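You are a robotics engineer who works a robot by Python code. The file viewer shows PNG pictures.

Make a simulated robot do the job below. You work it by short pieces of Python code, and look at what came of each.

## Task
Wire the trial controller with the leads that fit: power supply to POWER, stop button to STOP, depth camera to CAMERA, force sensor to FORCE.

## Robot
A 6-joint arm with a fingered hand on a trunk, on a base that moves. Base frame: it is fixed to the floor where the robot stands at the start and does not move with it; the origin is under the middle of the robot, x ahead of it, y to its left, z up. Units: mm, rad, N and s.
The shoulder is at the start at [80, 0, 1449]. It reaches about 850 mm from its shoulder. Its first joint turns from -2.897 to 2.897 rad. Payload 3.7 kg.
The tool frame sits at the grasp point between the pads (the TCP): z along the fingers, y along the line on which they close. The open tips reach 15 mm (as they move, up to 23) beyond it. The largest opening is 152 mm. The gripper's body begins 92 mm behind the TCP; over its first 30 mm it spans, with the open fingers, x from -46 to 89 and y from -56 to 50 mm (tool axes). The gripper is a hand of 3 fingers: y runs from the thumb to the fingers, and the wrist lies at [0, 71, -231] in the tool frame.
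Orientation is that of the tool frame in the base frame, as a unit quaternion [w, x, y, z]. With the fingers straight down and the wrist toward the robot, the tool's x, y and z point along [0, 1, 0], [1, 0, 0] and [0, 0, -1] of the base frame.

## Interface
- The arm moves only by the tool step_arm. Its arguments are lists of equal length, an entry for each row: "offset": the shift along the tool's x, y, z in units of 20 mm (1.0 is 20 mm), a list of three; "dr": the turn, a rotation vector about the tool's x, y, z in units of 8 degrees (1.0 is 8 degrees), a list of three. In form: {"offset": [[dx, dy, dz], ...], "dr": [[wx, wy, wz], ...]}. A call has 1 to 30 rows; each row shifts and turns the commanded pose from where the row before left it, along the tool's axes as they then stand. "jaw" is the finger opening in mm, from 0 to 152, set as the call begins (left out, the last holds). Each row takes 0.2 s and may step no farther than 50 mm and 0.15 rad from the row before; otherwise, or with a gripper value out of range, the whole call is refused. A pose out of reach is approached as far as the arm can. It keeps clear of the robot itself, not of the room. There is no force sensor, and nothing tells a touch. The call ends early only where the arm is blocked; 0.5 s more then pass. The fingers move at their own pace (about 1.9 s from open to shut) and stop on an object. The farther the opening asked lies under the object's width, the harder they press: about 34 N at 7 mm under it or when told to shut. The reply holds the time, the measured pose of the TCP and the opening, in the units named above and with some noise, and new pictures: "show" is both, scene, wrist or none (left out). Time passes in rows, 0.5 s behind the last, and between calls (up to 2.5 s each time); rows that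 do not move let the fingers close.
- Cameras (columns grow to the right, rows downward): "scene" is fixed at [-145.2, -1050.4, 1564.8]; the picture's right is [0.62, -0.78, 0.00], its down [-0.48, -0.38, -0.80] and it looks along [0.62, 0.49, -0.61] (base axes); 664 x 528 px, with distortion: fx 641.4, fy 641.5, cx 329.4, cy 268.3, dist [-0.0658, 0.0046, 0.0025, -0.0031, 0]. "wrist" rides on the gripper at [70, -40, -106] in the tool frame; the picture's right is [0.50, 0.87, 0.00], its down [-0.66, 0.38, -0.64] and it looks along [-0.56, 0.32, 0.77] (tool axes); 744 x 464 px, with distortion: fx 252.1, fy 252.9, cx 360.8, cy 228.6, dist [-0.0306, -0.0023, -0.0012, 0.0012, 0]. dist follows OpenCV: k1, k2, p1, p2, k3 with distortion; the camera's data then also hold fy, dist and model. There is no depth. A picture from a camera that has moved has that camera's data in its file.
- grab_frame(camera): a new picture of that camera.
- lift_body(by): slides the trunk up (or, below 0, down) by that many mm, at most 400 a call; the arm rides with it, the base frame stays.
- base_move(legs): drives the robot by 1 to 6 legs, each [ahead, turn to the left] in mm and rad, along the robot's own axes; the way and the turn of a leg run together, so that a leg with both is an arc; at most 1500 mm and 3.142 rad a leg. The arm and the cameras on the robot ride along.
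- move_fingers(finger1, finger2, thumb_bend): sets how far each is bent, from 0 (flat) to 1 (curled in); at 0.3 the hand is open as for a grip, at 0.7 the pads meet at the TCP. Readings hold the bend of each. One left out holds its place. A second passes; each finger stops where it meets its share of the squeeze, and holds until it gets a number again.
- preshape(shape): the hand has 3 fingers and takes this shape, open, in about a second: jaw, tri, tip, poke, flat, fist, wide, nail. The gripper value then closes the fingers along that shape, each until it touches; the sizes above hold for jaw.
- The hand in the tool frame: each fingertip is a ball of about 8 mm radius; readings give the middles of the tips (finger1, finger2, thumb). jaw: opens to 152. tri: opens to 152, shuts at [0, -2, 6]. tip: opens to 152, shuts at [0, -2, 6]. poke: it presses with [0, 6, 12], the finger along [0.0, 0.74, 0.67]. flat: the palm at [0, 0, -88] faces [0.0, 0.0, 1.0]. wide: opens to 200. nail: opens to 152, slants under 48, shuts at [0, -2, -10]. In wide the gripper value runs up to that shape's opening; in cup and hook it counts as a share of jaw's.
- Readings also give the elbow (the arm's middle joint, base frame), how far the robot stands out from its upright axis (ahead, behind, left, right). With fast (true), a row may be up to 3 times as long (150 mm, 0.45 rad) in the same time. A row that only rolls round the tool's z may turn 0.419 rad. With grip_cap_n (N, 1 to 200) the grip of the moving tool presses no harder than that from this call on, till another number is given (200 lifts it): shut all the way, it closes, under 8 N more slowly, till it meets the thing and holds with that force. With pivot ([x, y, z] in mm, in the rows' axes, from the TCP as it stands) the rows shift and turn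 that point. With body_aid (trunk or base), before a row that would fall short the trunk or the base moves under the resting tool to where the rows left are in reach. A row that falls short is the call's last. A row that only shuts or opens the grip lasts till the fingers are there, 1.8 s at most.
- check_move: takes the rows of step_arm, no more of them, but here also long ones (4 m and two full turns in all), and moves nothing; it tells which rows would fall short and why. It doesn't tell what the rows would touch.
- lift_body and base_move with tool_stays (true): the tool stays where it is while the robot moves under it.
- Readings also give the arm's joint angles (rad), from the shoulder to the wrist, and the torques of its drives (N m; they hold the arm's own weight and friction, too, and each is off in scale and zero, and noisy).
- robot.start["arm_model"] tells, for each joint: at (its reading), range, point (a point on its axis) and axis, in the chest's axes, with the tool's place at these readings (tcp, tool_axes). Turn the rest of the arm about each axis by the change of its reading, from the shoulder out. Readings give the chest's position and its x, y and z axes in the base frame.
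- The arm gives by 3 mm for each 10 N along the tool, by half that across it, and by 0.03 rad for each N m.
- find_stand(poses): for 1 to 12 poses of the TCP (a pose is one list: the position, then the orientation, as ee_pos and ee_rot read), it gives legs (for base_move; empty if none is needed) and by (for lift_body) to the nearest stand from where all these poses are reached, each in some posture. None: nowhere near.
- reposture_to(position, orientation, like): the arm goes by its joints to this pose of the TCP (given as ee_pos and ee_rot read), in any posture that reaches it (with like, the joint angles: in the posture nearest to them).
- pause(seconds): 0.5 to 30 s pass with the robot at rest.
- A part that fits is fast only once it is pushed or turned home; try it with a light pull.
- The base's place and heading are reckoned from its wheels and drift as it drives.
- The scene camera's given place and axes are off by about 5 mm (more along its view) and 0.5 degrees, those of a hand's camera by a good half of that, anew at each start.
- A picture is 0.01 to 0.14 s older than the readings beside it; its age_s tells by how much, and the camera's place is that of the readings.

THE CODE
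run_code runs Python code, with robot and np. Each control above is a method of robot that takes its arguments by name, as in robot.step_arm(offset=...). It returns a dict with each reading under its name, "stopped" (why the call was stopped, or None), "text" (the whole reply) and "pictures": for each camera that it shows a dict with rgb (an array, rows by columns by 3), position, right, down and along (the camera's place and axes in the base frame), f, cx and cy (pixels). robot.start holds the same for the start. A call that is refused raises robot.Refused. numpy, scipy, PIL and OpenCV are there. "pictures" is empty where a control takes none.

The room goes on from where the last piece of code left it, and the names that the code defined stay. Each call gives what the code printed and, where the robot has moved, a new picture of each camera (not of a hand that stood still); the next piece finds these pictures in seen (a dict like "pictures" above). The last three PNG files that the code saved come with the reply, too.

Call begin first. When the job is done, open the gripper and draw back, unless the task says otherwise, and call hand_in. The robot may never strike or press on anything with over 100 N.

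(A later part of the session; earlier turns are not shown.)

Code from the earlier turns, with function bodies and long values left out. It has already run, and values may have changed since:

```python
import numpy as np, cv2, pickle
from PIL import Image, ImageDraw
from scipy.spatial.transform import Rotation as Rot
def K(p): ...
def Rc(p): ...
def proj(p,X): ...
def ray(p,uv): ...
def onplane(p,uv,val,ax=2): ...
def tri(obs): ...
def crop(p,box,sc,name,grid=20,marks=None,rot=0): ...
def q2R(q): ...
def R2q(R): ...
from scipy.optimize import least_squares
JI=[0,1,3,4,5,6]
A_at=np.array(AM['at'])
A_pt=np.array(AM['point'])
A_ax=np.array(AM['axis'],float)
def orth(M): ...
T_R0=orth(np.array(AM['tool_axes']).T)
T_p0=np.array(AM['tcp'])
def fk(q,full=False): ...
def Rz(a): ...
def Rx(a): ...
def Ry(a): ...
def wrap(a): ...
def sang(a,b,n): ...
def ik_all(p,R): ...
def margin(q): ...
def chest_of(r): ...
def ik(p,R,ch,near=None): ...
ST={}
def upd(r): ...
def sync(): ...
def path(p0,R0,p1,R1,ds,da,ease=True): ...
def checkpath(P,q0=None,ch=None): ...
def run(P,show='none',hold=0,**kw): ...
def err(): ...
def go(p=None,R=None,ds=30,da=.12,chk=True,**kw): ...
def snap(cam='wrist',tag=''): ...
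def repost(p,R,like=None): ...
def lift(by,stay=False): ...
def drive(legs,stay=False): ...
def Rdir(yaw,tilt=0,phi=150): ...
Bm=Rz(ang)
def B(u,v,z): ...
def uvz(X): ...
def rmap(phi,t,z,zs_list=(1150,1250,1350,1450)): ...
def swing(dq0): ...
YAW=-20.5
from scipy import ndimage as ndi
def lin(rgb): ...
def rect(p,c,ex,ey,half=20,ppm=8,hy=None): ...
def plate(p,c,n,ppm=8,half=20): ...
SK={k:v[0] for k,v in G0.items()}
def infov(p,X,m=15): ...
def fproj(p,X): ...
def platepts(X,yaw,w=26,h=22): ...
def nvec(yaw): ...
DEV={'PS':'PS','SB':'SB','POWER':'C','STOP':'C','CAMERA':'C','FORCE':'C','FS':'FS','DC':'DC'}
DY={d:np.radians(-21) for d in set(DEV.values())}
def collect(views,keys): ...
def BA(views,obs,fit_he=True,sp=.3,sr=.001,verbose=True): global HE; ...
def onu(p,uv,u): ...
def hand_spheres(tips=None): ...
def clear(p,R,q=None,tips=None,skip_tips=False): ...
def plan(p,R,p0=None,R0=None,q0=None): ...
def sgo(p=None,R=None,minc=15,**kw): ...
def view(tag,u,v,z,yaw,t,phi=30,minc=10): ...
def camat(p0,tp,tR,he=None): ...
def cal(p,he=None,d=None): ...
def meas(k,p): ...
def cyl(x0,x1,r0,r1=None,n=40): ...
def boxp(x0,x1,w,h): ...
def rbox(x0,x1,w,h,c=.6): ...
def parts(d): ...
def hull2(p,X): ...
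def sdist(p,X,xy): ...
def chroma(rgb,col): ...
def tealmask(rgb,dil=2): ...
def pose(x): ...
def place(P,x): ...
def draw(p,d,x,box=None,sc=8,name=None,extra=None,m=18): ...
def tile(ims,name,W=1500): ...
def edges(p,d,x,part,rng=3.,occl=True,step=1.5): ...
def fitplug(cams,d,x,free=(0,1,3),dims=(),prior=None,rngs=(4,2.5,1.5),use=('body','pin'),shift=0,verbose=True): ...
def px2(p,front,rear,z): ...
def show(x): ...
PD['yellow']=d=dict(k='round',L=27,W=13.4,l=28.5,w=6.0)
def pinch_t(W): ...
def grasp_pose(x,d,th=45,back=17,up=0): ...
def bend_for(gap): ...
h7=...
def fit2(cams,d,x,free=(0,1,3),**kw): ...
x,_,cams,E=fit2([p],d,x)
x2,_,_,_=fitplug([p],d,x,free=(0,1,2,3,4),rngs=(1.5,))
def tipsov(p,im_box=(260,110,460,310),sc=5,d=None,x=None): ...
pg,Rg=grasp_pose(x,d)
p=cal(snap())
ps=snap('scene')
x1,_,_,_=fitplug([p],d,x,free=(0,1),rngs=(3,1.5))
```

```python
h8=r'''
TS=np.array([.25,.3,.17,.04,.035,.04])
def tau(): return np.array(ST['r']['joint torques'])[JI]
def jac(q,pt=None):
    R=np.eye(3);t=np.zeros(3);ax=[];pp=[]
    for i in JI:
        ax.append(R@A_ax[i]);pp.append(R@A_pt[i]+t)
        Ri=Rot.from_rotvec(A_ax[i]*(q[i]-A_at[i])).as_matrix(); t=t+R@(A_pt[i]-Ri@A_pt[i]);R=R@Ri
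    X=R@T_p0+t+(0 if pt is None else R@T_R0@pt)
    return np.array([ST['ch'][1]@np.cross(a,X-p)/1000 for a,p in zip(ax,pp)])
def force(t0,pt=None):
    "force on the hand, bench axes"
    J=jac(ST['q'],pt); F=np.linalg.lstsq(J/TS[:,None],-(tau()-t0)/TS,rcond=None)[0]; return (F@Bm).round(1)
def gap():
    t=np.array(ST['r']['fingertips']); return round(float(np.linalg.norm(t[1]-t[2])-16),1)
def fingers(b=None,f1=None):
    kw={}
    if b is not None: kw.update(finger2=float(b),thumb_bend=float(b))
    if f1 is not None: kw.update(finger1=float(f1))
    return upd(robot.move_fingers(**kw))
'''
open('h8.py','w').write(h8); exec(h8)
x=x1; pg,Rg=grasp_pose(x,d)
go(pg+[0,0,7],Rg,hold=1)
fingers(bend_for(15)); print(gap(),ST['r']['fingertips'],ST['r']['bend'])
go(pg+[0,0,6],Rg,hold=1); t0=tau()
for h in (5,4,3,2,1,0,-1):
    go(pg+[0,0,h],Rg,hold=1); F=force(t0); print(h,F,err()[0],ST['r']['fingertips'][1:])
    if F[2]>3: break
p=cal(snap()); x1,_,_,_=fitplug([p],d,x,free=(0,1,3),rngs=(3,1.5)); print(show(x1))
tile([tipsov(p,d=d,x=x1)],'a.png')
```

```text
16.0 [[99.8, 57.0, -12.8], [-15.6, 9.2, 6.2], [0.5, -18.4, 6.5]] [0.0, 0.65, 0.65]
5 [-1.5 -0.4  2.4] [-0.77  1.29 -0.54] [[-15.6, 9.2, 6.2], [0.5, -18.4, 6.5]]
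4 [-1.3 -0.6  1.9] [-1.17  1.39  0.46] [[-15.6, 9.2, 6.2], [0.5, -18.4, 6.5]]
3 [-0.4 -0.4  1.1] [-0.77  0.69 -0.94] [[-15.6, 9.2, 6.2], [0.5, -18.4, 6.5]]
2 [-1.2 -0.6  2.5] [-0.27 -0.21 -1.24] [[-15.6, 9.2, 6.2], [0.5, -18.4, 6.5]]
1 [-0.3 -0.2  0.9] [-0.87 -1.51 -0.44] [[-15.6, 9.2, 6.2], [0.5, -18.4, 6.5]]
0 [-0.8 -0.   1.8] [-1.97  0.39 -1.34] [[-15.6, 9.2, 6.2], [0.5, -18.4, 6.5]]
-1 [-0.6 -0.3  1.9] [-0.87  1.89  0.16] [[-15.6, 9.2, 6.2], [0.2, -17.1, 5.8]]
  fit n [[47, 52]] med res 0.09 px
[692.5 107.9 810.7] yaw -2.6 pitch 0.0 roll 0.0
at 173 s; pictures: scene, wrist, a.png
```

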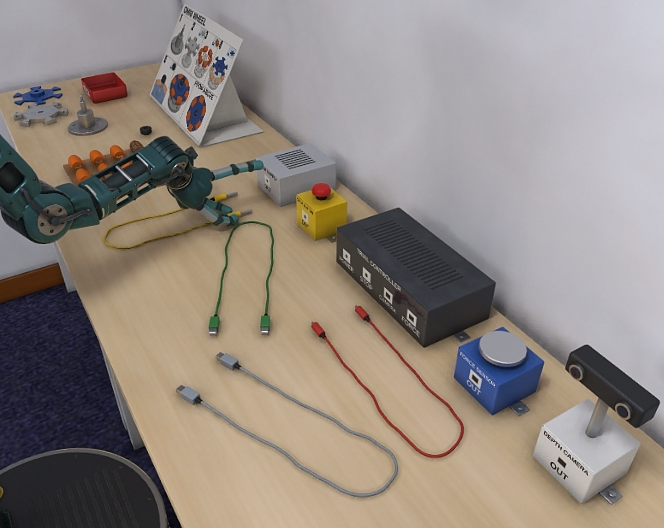

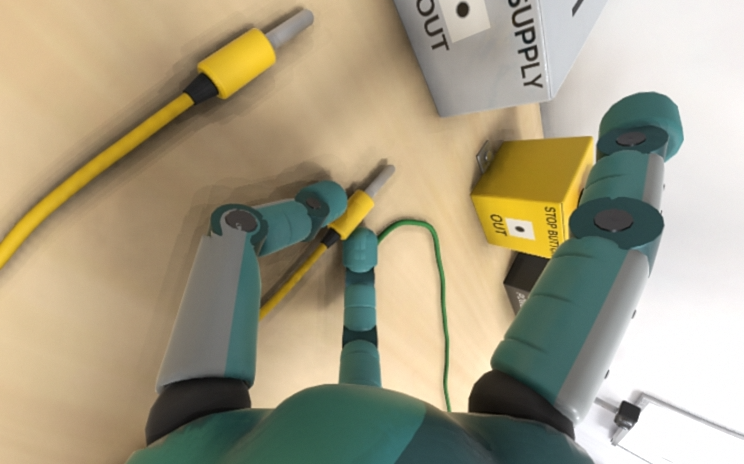

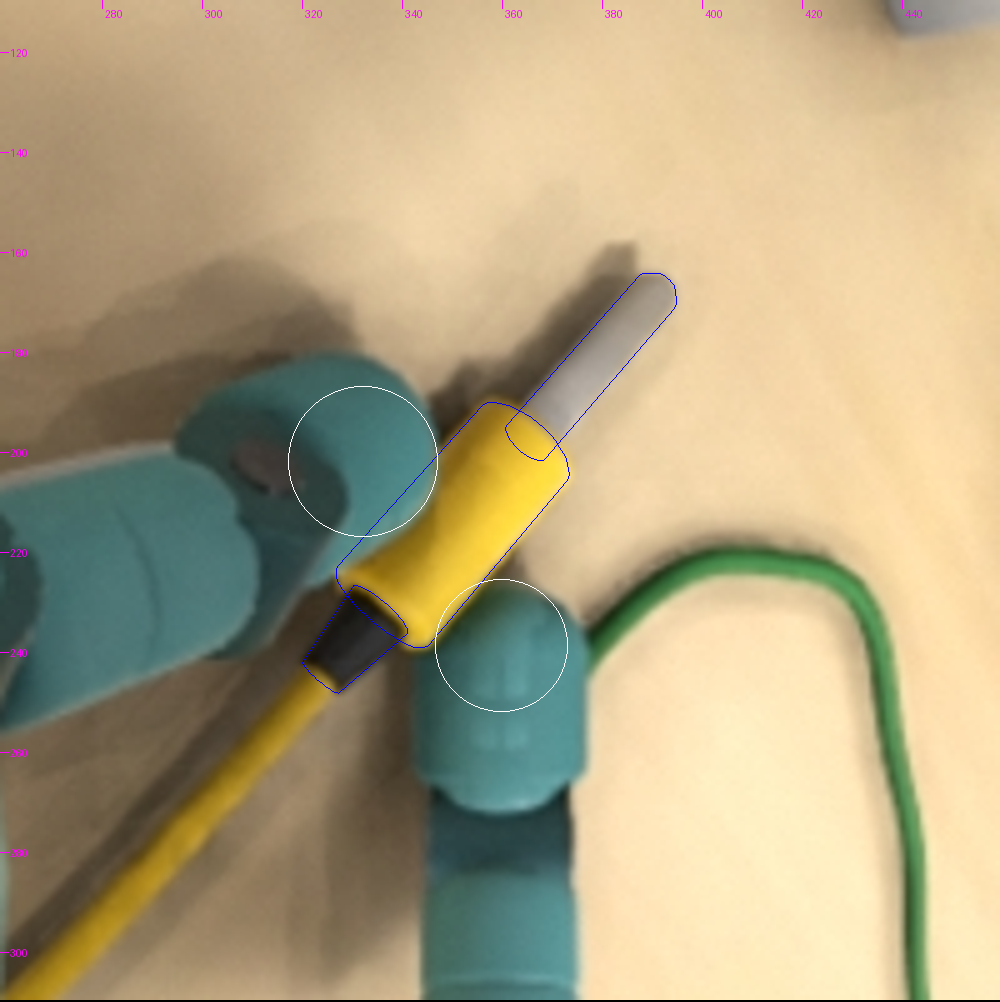

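```python
go(pg+[0,0,-2],Rg,hold=1); print(force(t0),ST['r']['fingertips'][1:])
go(pg+[0,0,-1.5],Rg,hold=1,grip_cap_n=20); print(force(t0),ST['r']['fingertips'][1:])
r=fingers(.72); print(gap(),r['fingertips'],r['bend']); r=upd(robot.pause(seconds=1)); print(r['text'],gap(),force(t0))
p=cal(snap()); x1,_,_,_=fitplug([p],d,x1,free=(0,1,3),rngs=(3,1.5)); print(show(x1))
tile([tipsov(p,d=d,x=x1)],'a.png')
```

```text
[-1.4 -0.   3.1] [[-15.6, 9.2, 6.2], [0.1, -18.4, 6.8]]
[-0.1  0.2  3.4] [[-15.6, 9.2, 6.2], [0.1, -18.4, 6.8]]
8.7 [[99.8, 57.0, -12.8], [-11.4, 6.9, 8.5], [-0.8, -15.4, 8.1]] [0.0, 0.66, 0.68]
clock: 176.3
ee_pos: [671.6, -128.9, 819.7]
ee_rot: [0.174, 0.922, 0.053, 0.341]
finger_gap: 109.3
shape: fingers
bend: [0.0, 0.66, 0.68]
fingertips: [[99.8, 57.0, -12.8], [-11.4, 6.9, 8.5], [-0.8, -15.4, 8.1]]
joint angles: [-0.354, 0.281, 0.0, 1.379, 0.447, -1.124, 1.117]
joint torques: [-0.08, 8.76, 0.59, 5.38, 0.19, 0.39, 0.01]
elbow: [257.4, -128.8, 1021.5]
trunk travel left (down, up): [-698.0, 142.0]
robot x, y, heading: [51.7, -96.5, -0.365]
stands out: [670.0, 268.0, 304.0, 304.0]
chest position: [54.1, -96.4, 1339.2]
chest axes: [[0.9334, -0.3588, 0.0005], [0.3588, 0.9334, 0.0001], [-0.0005, 0.0001, 1.0]] 8.7 [-1.2  0.   3.8]
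  fit n [[33, 51]] med res 0.12 px
[693.8 109.3 810.7] yaw -2.8 pitch 0.0 roll 0.0
at 176 s; pictures: scene, wrist, a.png
```

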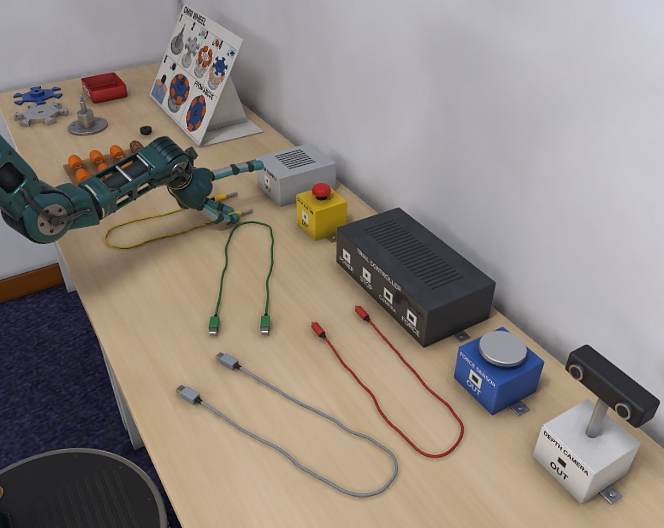

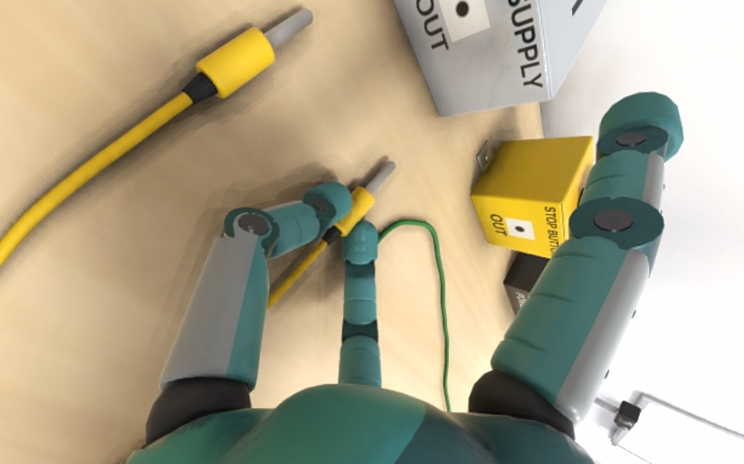

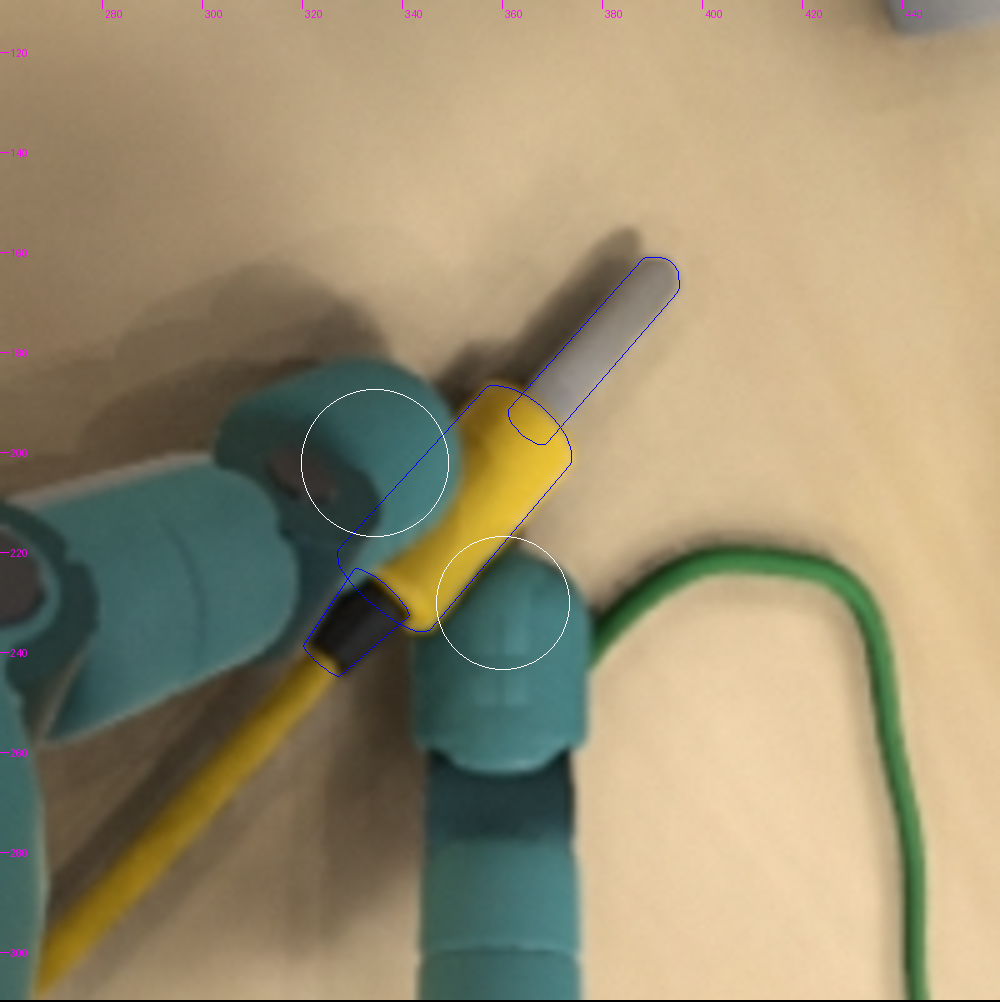

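```python
def totool(x,p):
    t,R=pose(x); return p['cR'].T@(t-p['cp']),p['cR'].T@R
def fromtool(g,cp,cR):
    t=cp+cR@g[0]; R=cR@g[1]; a=R[:,0]; yaw=np.arctan2(a[1],a[0]); pit=np.arcsin(a[2]); M=(Rz(yaw)@Ry(-pit)).T@R
    return np.r_[t,yaw,pit,np.arctan2(M[2,1],M[1,1])]
g0=totool(x1,p); ims=[]
for h in (8,40):
    go(pg+[0,0,h],Rg,ds=4,hold=3); p=cal(snap()); xg=fromtool(g0,p['cp'],p['cR'])
    x2,_,_,_=fitplug([p],d,xg,free=(0,1,2,3,4),rngs=(4,2.5,1.5)); print(show(xg),'->',show(x2),gap(),ST['r']['fingertips'])
    ims.append(tipsov(p,(300,130,420,270),6,d=d,x=xg))
tile(ims,'a.png')
```

```text
fit n [[40, 54]] med res 0.05 px
[693.8 109.3 820.2] yaw -2.8 pitch -0.0 roll -0.0 -> [694.3 109.2 819.1] yaw -2.1 pitch -0.4 roll -0.0 8.7 [[99.8, 57.0, -12.8], [-11.4, 6.9, 8.5], [-0.8, -15.4, 8.1]]
  fit n [[34, 54]] med res 0.08 px
[693.8 109.3 852.2] yaw -2.8 pitch -0.0 roll -0.0 -> [694.8 108.6 850.5] yaw -1.8 pitch 0.3 roll -0.0 8.7 [[99.8, 57.0, -12.8], [-11.4, 6.9, 8.5], [-0.8, -15.4, 8.1]]
at 181 s; pictures: scene, wrist, a.png
```

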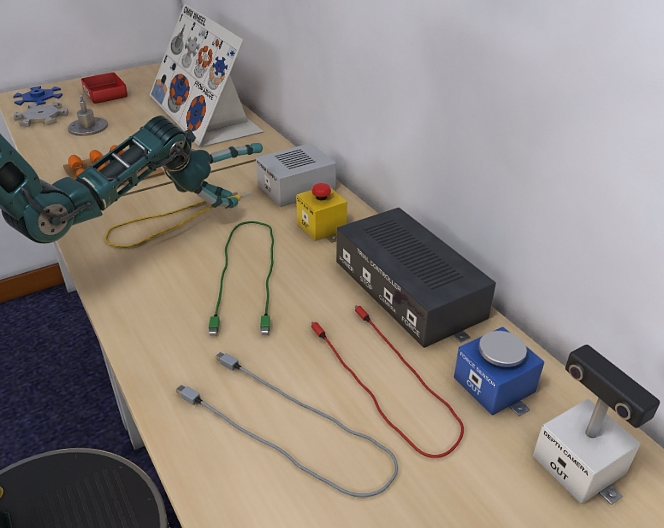

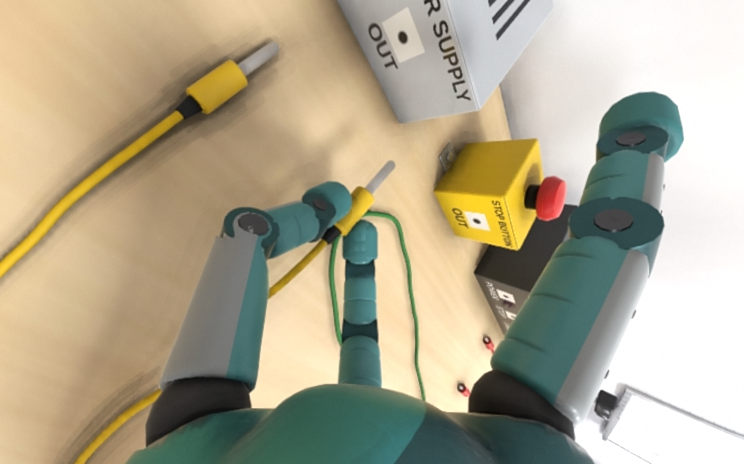

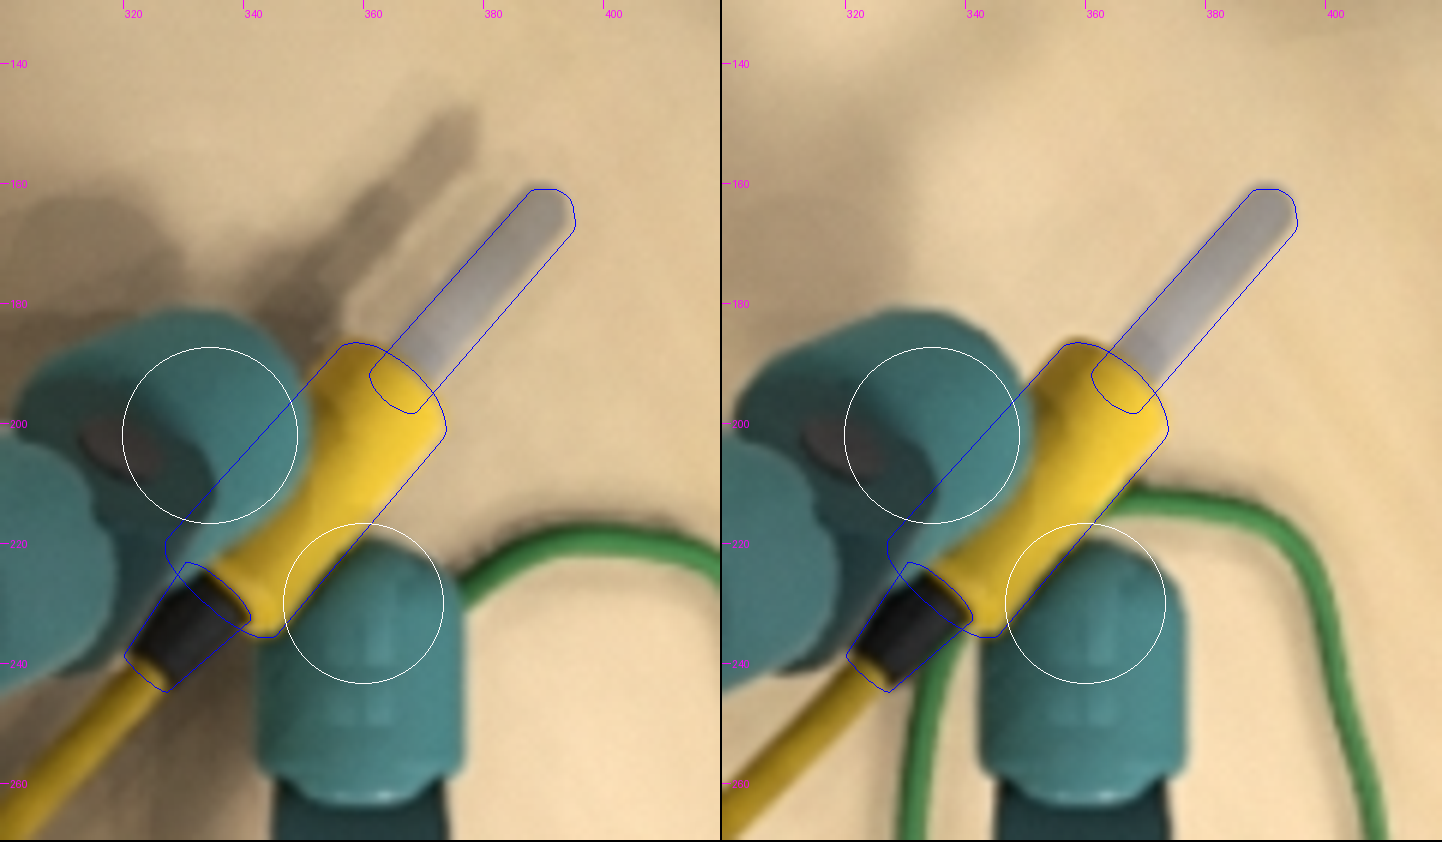

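```python
xg=fromtool(g0,p['cp'],p['cR']); xm=x2.copy(); xm[:3]=(x2[:3]+xg[:3])/2
g=totool(xm,p)
def tool_for(g,d,X,yaw,standoff,pitch=0,dv=0,dz=0,roll=None):
    "tool pose that puts the pin tip standoff mm in front of X, plug axis along yaw"
    if roll is None: roll=fromtool(g,ST['cp'],ST['cR'])[5] if d['k']=='round' else 0
    Rp=Rz(yaw)@Ry(-pitch)@Rx(roll); R=Rp@g[1].T; n=nvec(yaw)
    tip=X-n*standoff+dv*np.cross([0,0,1],n)+np.array([0,0,dz]); t=tip-Rp[:,0]*d['l']
    return t-R@g[0],R
DY['C']=np.radians(-21.2)
pi_,Ri=tool_for(g,d,SK['STOP'],DY['C'],20,roll=0)
sgo(B(660,60,880),ds=15)
sgo(B(670,-200,880),Ri,ds=15); S2=snap('scene')
sgo(pi_,Ri,ds=10,hold=3,minc=10); p=cal(snap()); xg=fromtool(g,p['cp'],p['cR'])
print(ST['q'],gap())
tile([tipsov(p,(300,100,460,270),6,d=d,x=xg)],'a.png')
```

```text
[ 0.518  0.562  0.     1.047  0.693 -1.593  0.337] 8.7
at 189 s; pictures: scene, wrist, a.png
```

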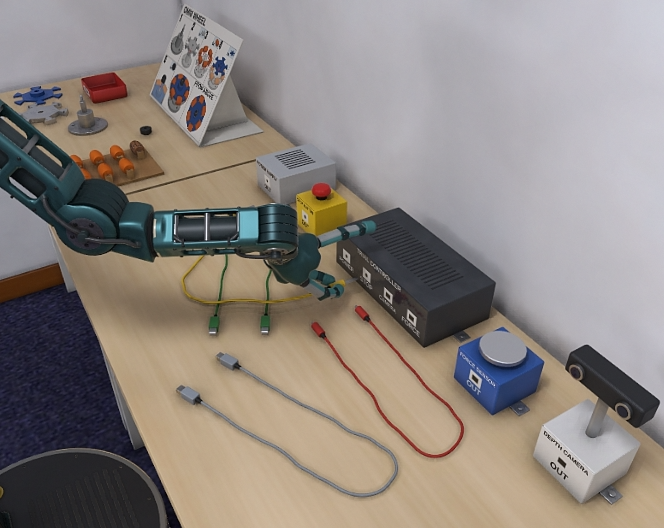

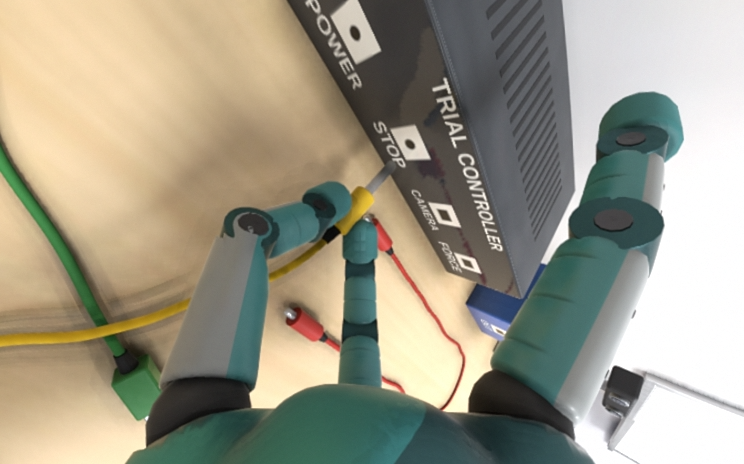

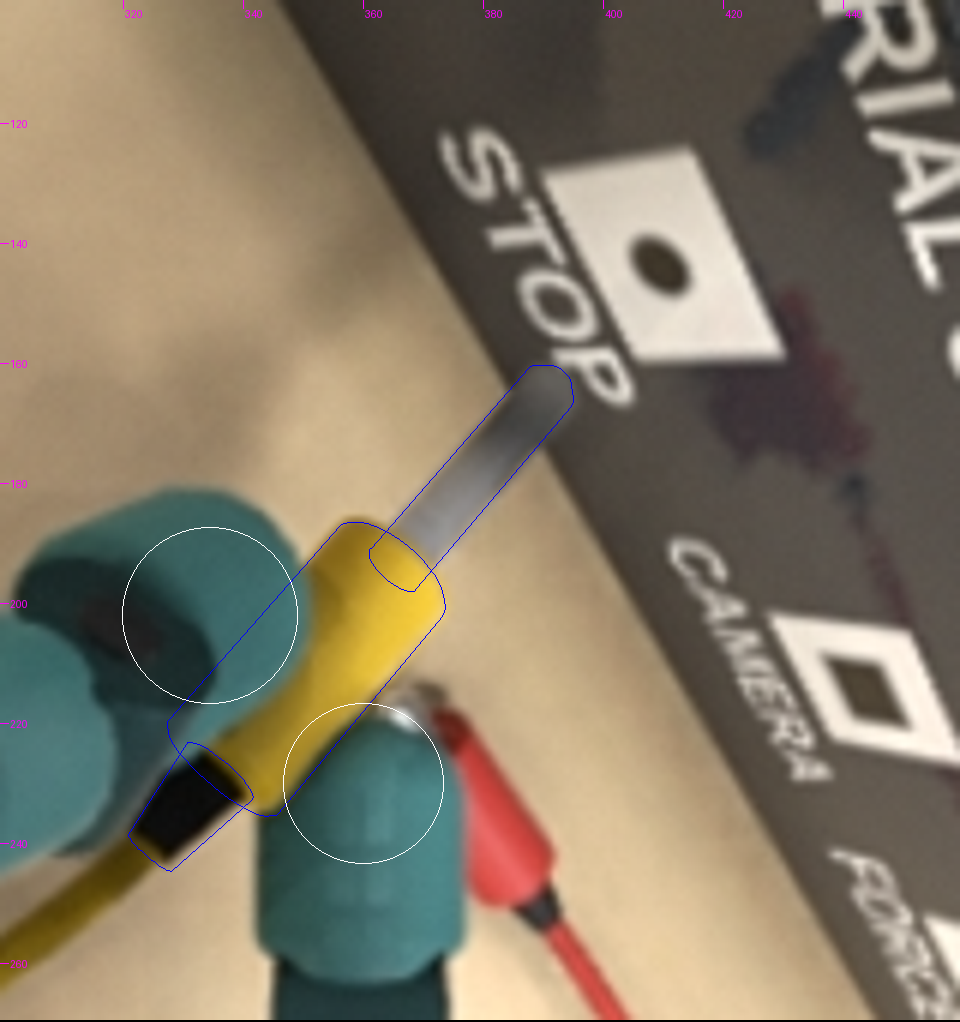

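```python
h9=r'''
def totool(x,p):
    t,R=pose(x); return p['cR'].T@(t-p['cp']),p['cR'].T@R
def fromtool(g,cp,cR):
    t=cp+cR@g[0]; R=cR@g[1]; a=R[:,0]; yaw=np.arctan2(a[1],a[0]); pit=np.arcsin(a[2]); M=(Rz(yaw)@Ry(-pit)).T@R
    return np.r_[t,yaw,pit,np.arctan2(M[2,1],M[1,1])]
def plate_edges(p,X,yaw,occ=None,rng=2.0):
    "edge points of the plate in the picture: list of (side, px)"
    n=nvec(yaw); ey=np.array([0,0,-1.]); ex=np.cross(ey,n); img=p['rgb'].astype(np.float32); out=[]
    if 'teal' not in p: p['teal']=tealmask(p['rgb'],1)
    rr=np.arange(-rng-1,rng+1.01,.125)
    for k,(dv,tv,h,L) in enumerate(((-ey,ex,11,11),(ex,ey,13,9),(ey,ex,11,11),(-ex,ey,13,9))):
        ss=np.arange(-L,L+.1,1.); Q=fproj(p,(X+ss[:,None,None]*tv+(h+rr)[None,:,None]*dv).reshape(-1,3))
        if Q.min()<1 or Q[:,0].max()>img.shape[1]-2 or Q[:,1].max()>img.shape[0]-2: continue
        f=np.stack([ndi.map_coordinates(img[...,j],[Q[:,1],Q[:,0]],order=1) for j in range(3)],1).reshape(len(ss),len(rr),3)
        bad=p['teal'][np.round(Q[:,1]).astype(int),np.round(Q[:,0]).astype(int)]
        if occ is not None: bad=bad|occ(Q)
        ok=~bad.reshape(len(ss),-1)[:,np.abs(rr)<1.6].any(1)
        if ok.sum()<5: continue
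        fm=ndi.gaussian_filter1d(f[ok].mean(0),2,axis=0); dm=np.gradient(fm,axis=0); gm=np.linalg.norm(dm,axis=1)*(dm.sum(1)<0 if not PLATE_ANY else 1)*np.exp(-.5*(rr/rng)**2); k0=gm.argmax()
        if gm[k0]<.25: continue
        dc=-dm[k0]/np.linalg.norm(dm[k0])
        for i in np.where(ok)[0]:
            g=-np.gradient(ndi.gaussian_filter1d(f[i]@dc,2)); gw=g*(np.abs(rr-rr[k0])<1.); j=gw.argmax()
            if g[j]<.4*gm[k0]: continue
            sl=slice(max(0,j-8),j+9); w=np.clip(g[sl]-.4*g[j],0,None); r0=rr[sl]@w/w.sum()
            out.append((k,fproj(p,X+ss[i]*tv+(h+r0)*dv)[0]))
    return out
PLATE_ANY=False
def sock(p,k,occ=None,X0=None,others=True,sp=2.):
    "socket centre in the frame of the commanded pose, from this picture"
    yaw=DY[DEV[k]]; n=nvec(yaw); ey=np.array([0,0,-1.]); ex=np.cross(ey,n)
    X0=SK[k] if X0 is None else X0; offs=[np.zeros(3)]
    if DEV[k]=='C' and others:
        o=['POWER','STOP','CAMERA','FORCE']; i=o.index(k); offs+=[ex*CSP*(j-i) for j in range(4) if abs(j-i)==1]
    y=np.zeros(6)
    for rng in (3.,2.,1.5):
        M=Rot.from_rotvec(y[3:]).as_matrix(); E=[]
        for o in offs:
            if infov(p,X0+y[:3]+o,5):
                e=plate_edges(p,X0+y[:3]+M@o,yaw,occ,rng)
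                if e: E.append((o,np.array([a for a,b in e]),np.atleast_2d(ray(p,np.array([b for a,b in e])))))
        def f(y):
            M=Rot.from_rotvec(y[3:]).as_matrix(); r=[]; nn=M@n; Dv=np.array([-ey,ex,ey,-ex])@M.T; hh=np.array([11,13,11,13.])
            for o,sd,dr in E:
                c=X0+y[:3]+M@o; t=((c-p['position'])@nn)/(dr@nn); P=p['position']+dr*t[:,None]-c
                r.append(((P*Dv[sd]).sum(1)-hh[sd]-PB[sd])/.25)
            return np.concatenate(r+[y[:3]/sp,y[3:]/.004])
        s=least_squares(f,y,loss='soft_l1',x_scale='jac'); y=s.x
    return X0+y[:3],[np.bincount(e[1],minlength=4).tolist() for e in E]
PB=np.zeros(4); CSP=68.6
def occ_plug(p,d,x,m=1.5):
    Pp=[place(P,x) for P in parts(d).values()]
    return lambda Q: np.min([sdist(p,P,Q) for P in Pp],0)<m
def inhand(p,d,g,back=17,sd=.35,sa=3.,use=('body','pin'),rngs=(2.5,1.5),free=None):
    xg=fromtool(g,p['cp'],p['cR']); c0=place(np.array([[-back,0,0.]]),xg)[0]
    pr=lambda x,dd: np.r_[(place(np.array([[-back,0,0.]]),x)[0]-c0)/sd,(x[3:]-xg[3:])/np.radians(sa)]
    x,_,_,E=fitplug([p],d,xg,free=free or ((0,1,2,3,4) if d['k']=='round' else (0,1,2,3,4,5)),prior=pr,rngs=rngs,use=use,verbose=False)
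    return x,E[0]
def tip_of(x,d): return place(np.array([[d['l'],0,0.]]),x)[0]
def miss(x,d,X,yaw):
    n=nvec(yaw); e=tip_of(x,d)-X; return np.array([e@n,e@np.cross([0,0,1],n),e[2]])
def tool_for(g,d,X,yaw,standoff,pitch=0,dv=0,dz=0,roll=0):
    Rp=Rz(yaw)@Ry(-pitch)@Rx(roll); R=Rp@g[1].T; n=nvec(yaw)
    tip=X-n*standoff+dv*np.cross([0,0,1],n)+np.array([0,0,dz]); t=tip-Rp[:,0]*d['l']
    return t-R@g[0],R
def hole_ov(im,p,X,yaw,d,box,sc):
    dr=ImageDraw.Draw(im); q=(fproj(p,platepts(X,yaw))-np.array(box[:2])+.5)*sc
    dr.line([tuple(v) for v in q[[1,2,3,4,1]]],fill=(0,255,0)); dr.ellipse([q[0,0]-2,q[0,1]-2,q[0,0]+2,q[0,1]+2],fill=(0,255,0)); return im
'''
open('h9.py','w').write(h9); exec(h9)
x,E=inhand(p,d,g); print(show(xg),'->',show(x))
for o in (True,False):
    X,n=sock(p,'STOP',occ_plug(p,d,x),others=o,sp=5); print(uvz(X),uvz(SK['STOP']),n,miss(x,d,X,DY['C']))
box=(310,110,440,255)
hole_ov(draw(p,d,x,box=box,sc=8,extra=np.vstack(E)),p,X,DY['C'],d,box,8).save('a.png')
```

```text
[ 730.2 -257.5  842.5] yaw -0.7 pitch -0.0 roll -0.0 -> [ 730.2 -257.   843.2] yaw -0.0 pitch 2.9 roll -0.0
[ 779.1 -259.7  841.6] [ 778.7 -258.5  842.5] [[23, 19, 23, 19], [0, 19, 23, 0], [23, 19, 23, 19]] [-20.493   2.041   3.039]
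[ 779.9 -260.3  840.7] [ 778.7 -258.5  842.5] [[23, 19, 23, 19]] [-21.301   2.602   3.908]
at 189 s; pictures: a.png
```

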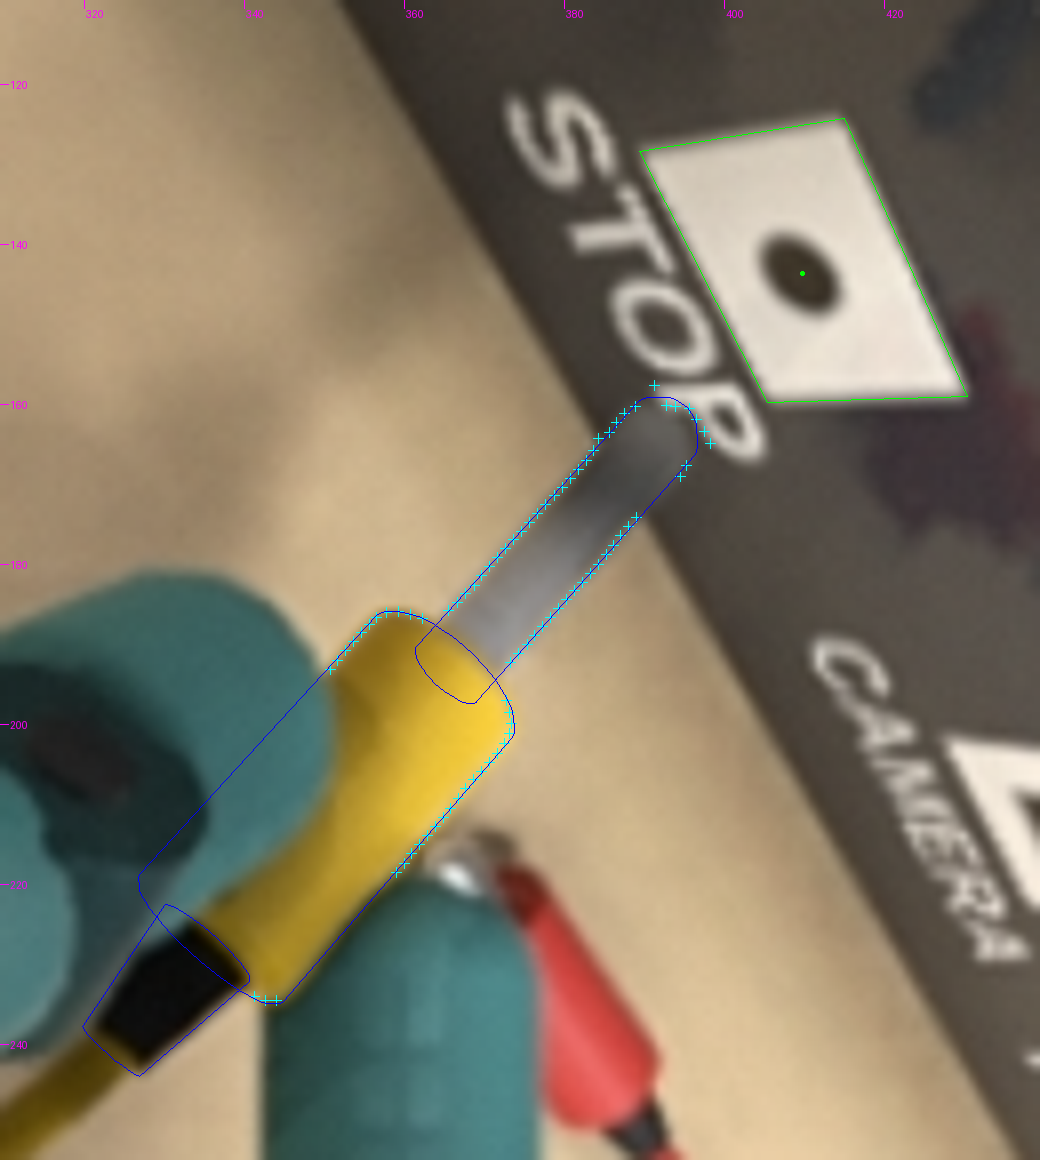

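```python
X,n=sock(p,'STOP',occ_plug(p,d,x),sp=5); Xs=X.copy()
pi_,Ri=tool_for(g,d,Xs,DY['C'],7)
go(pi_,Ri,ds=4,hold=3); p=cal(snap()); xg=fromtool(g,p['cp'],p['cR'])
LW['pin']=.3
x,E=inhand(p,d,g); print(show(xg),'->',show(x))
for o in (True,False):
    X,n=sock(p,'STOP',occ_plug(p,d,x),others=o,sp=5); print(uvz(X),n,miss(x,d,X,DY['C']),miss(xg,d,X,DY['C']))
box=(310,125,430,255)
tile([hole_ov(draw(p,d,x,box=box,sc=6,extra=np.vstack(E)),p,X,DY['C'],d,box,6),crop(p,box,6,None)],'a.png')
```

```text
[ 743.7 -259.   841.6] yaw -0.7 pitch -0.0 roll -0.0 -> [ 743.7 -258.7  841.7] yaw -1.0 pitch 0.8 roll -0.0
[ 780.6 -260.   842.5] [[23, 19, 15, 19], [23, 19, 23, 0], [23, 19, 23, 19]] [-8.455  0.33  -0.491] [-8.49   0.251 -0.96 ]
[ 781.4 -260.6  841.6] [[23, 19, 15, 19]] [-9.248  0.962  0.425] [-9.283  0.882 -0.044]
at 191 s; pictures: scene, wrist, a.png
```

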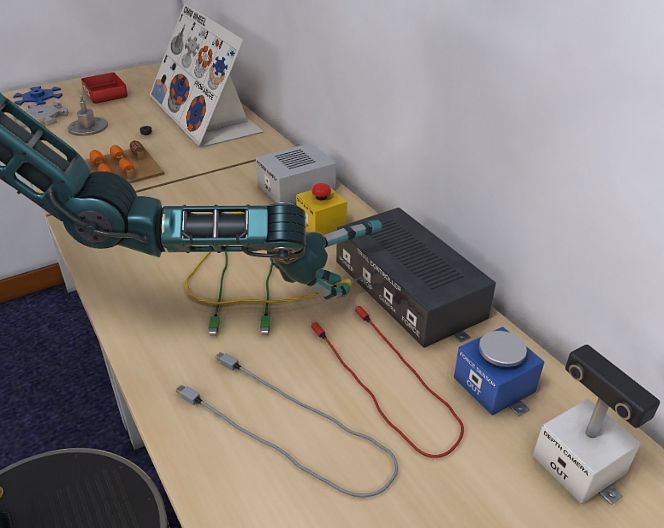

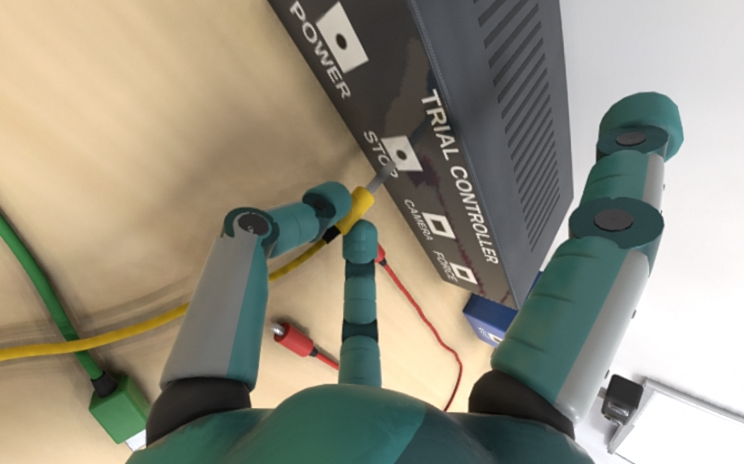

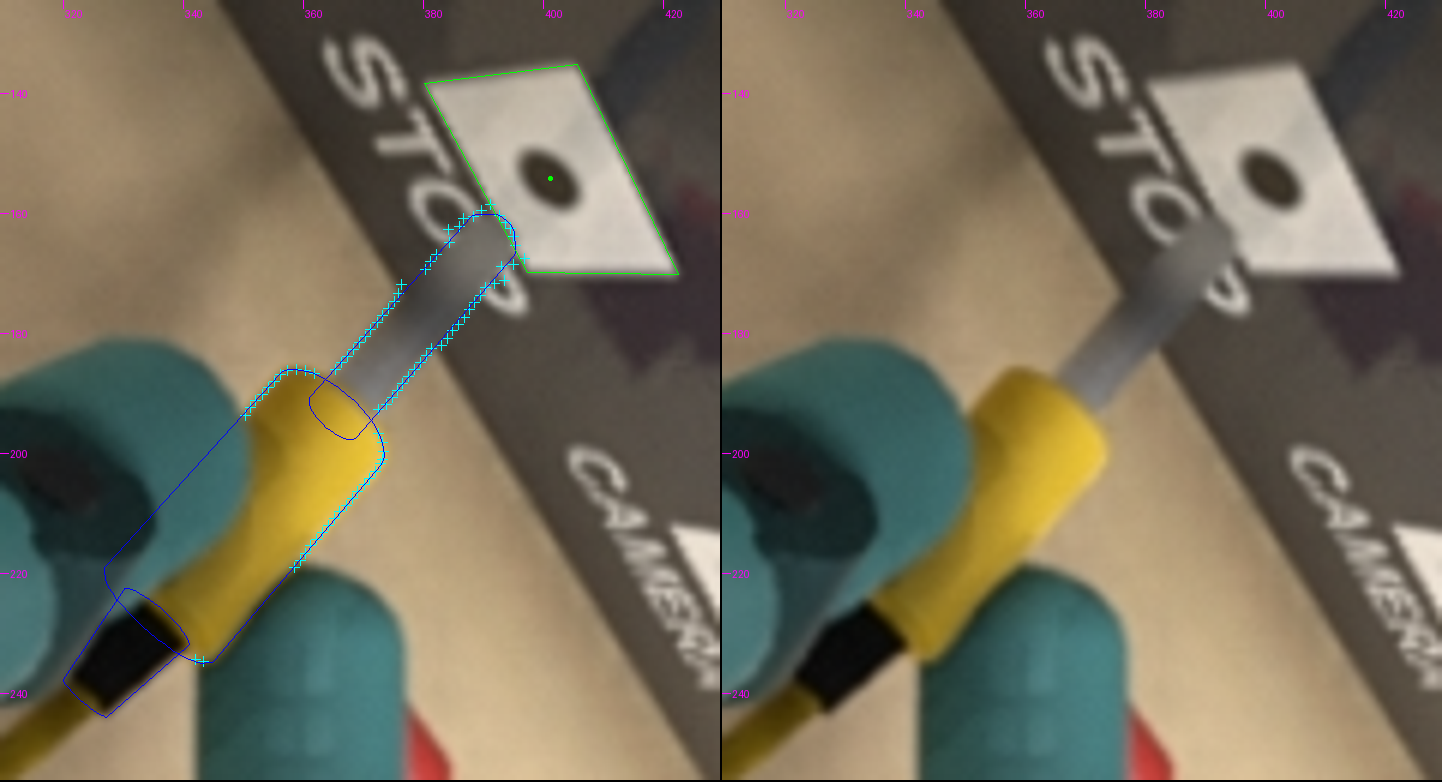

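```python
g=totool(x,p); k='STOP'; yw=DY['C']
def step(du,dv=0,dz=0,ds=1.5,hold=2):
    n=nvec(yw); go(ST['cp']+n*du+np.cross([0,0,1],n)*dv+np.array([0,0,dz]),ds=ds,hold=hold)
def look(pr=True,fit=True):
    global p,x,X,E
    p=cal(snap()); xg=fromtool(g,p['cp'],p['cR'])
    if fit: x,E=inhand(p,d,g,sa=1.5)
    else: x,E=xg,[np.zeros((0,2))]
    X,n=sock(p,k,occ_plug(p,d,x),X0=X,sp=3); m=miss(x,d,X,yw)
    if pr: print('miss',m.round(2),'(rigid',miss(xg,d,X,yw).round(2),') yaw %.1f pitch %.1f roll %.1f'%(np.degrees(x[3]-yw),np.degrees(x[4]),np.degrees(x[5])),'sock',uvz(X),'F',force(t0),'gap',gap())
    return m
def pic(box=(320,135,420,245),sc=5,ov=True):
    return hole_ov(draw(p,d,x,box=box,sc=sc),p,X,yw,d,box,sc) if ov else crop(p,box,sc,None)
t0=tau(); X,_=sock(p,k,occ_plug(p,d,x)); ims=[]
step(5,-.5,.2); t0=tau(); m=look(); ims.append(pic(ov=False))
step(2,-m[1],-m[2]); m=look(); ims.append(pic(ov=False)); ims.append(pic())
tile(ims,'a.png',1600)
```

```text
miss [-2.28 -0.47 -0.71] (rigid [-2.3  -0.36 -0.85] ) yaw -0.6 pitch 1.0 roll -0.0 sock [ 779.5 -259.7  843.1] F [0. 0. 0.] gap 8.7
miss [-1.35  0.55  0.64] (rigid [-1.41  0.42  0.24] ) yaw -0.2 pitch 1.3 roll -0.0 sock [ 780.6 -260.1  842.7] F [-0.5 -0.1  0.1] gap 8.7
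at 194 s; pictures: scene, wrist, a.png
```

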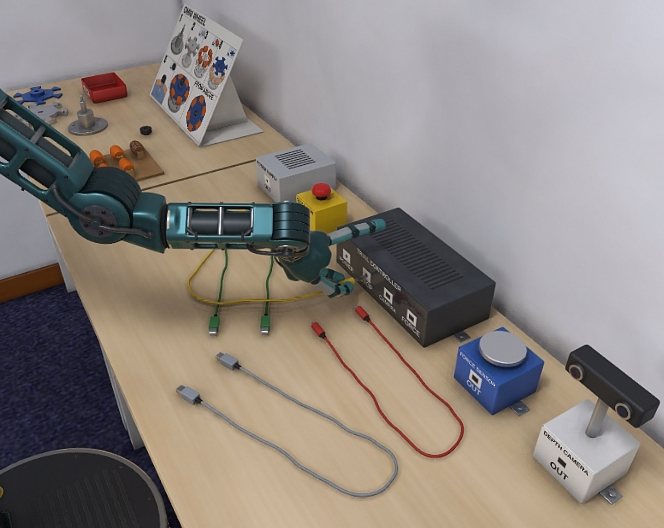

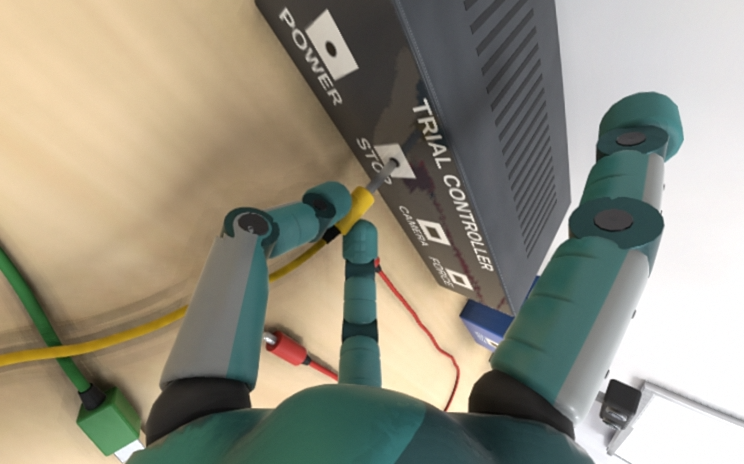

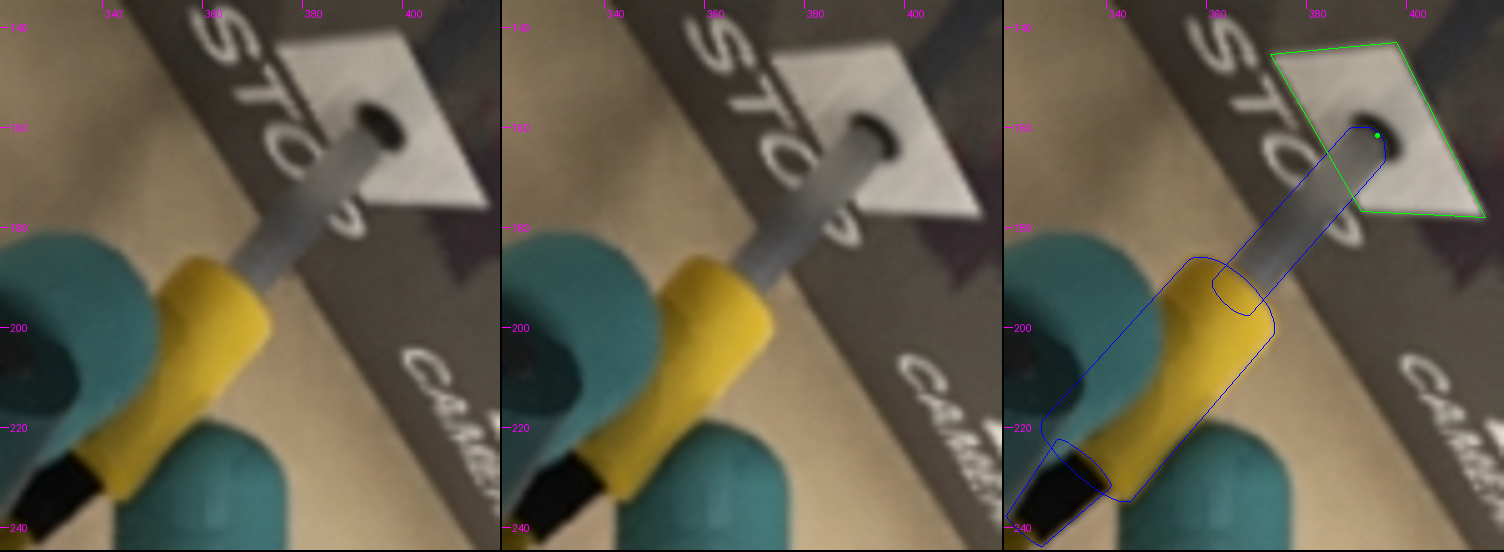

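```python
ims=[]
step(2,-.3,-.3); m=look(); ims.append(pic(ov=False))
for i in range(2):
    step(2); m=look(); ims.append(pic(ov=False))
    if force(t0)[0]<-5: break
tile(ims,'a.png',1600)
```

```text
miss [-0.01  1.28  1.5 ] (rigid [-0.04  0.72  0.13] ) yaw 0.3 pitch 2.5 roll -0.0 sock [ 781.2 -260.7  842.5] F [-0.4 -0.  -0.2] gap 8.7
miss [ 2.14 -0.14 -0.49] (rigid [2.05 1.17 1.32] ) yaw -2.1 pitch -1.5 roll -0.0 sock [ 781.1 -261.1  841.3] F [-1.5  0.1  0.8] gap 8.7
miss [4.15 2.37 4.18] (rigid [4.26 1.16 0.2 ] ) yaw 1.1 pitch 5.8 roll -0.0 sock [ 780.9 -261.1  842.4] F [ 0.3  0.1 -0.7] gap 8.7
at 197 s; pictures: scene, wrist, a.png
```

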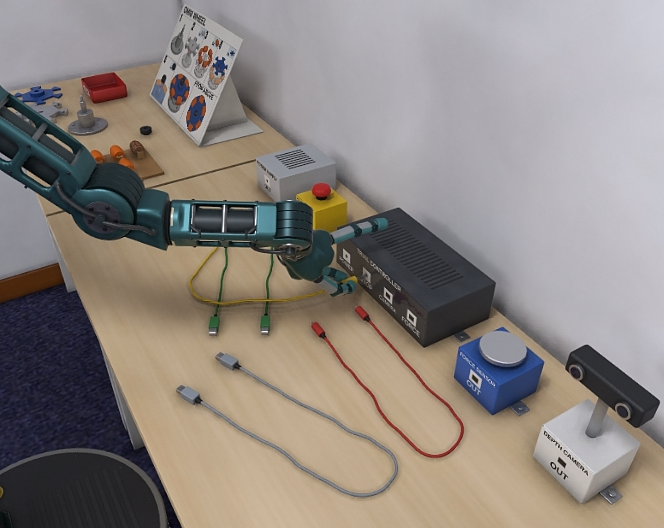

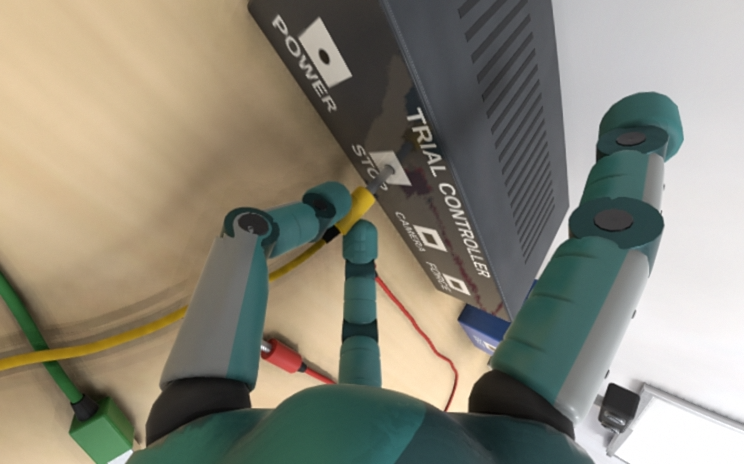

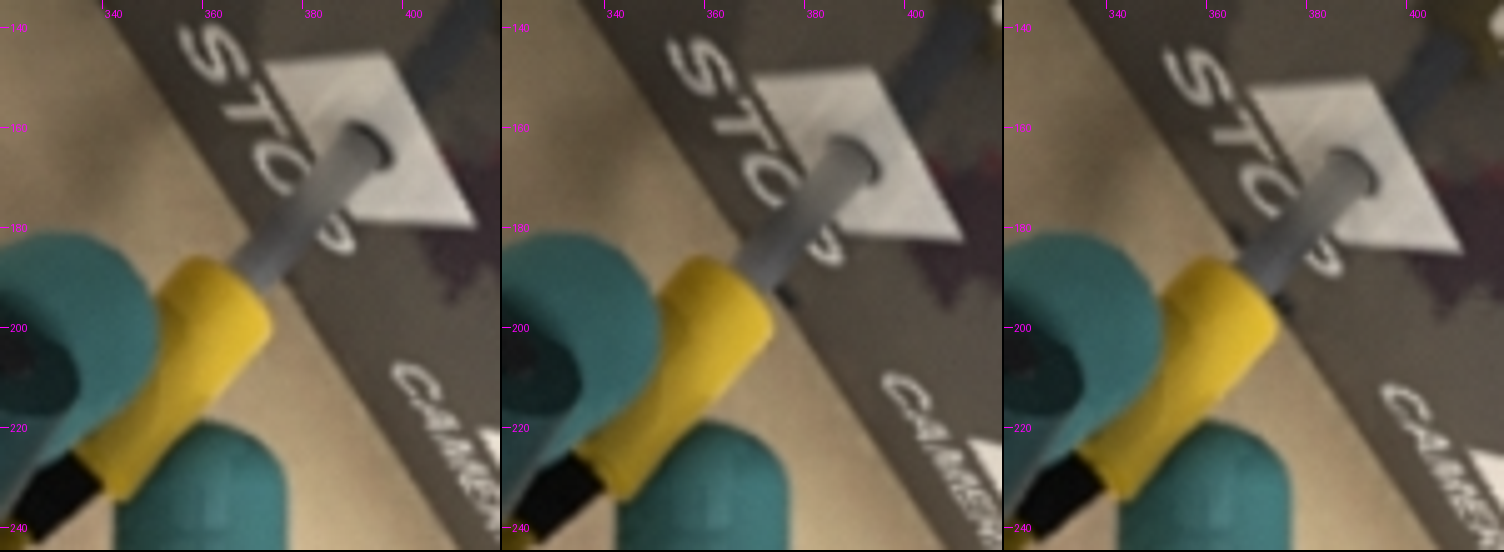

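```python
ims=[]; m=look(fit=False)
for i in range(6):
    step(min(4,28.5-m[0]),-.5*m[1],-.4*m[2]); m=look(fit=False); ims.append(pic(ov=False))
    if force(t0)[0]<-6: break
tile(ims,'a.png',1600)
```

```text
miss [4.26 1.15 0.19] (rigid [4.26 1.15 0.19] ) yaw -0.3 pitch 0.8 roll -0.0 sock [ 780.9 -261.1  842.5] F [ 0.3  0.1 -0.7] gap 8.7
miss [7.65 0.16 0.55] (rigid [7.65 0.16 0.55] ) yaw -0.3 pitch 0.8 roll -0.0 sock [ 781.5 -260.7  842. ] F [-0.8  0.4 -0.5] gap 8.7
miss [9.79 0.2  0.47] (rigid [9.79 0.2  0.47] ) yaw -0.3 pitch 0.8 roll -0.0 sock [ 783.4 -260.9  841.9] F [-5.4  0.5  1. ] gap 8.7
miss [13.81 -0.51  1.09] (rigid [13.81 -0.51  1.09] ) yaw -0.3 pitch 0.8 roll -0.0 sock [ 783.4 -260.3  841.1] F [-7.1  1.   2. ] gap 7.8
at 201 s; pictures: scene, wrist, a.png
```

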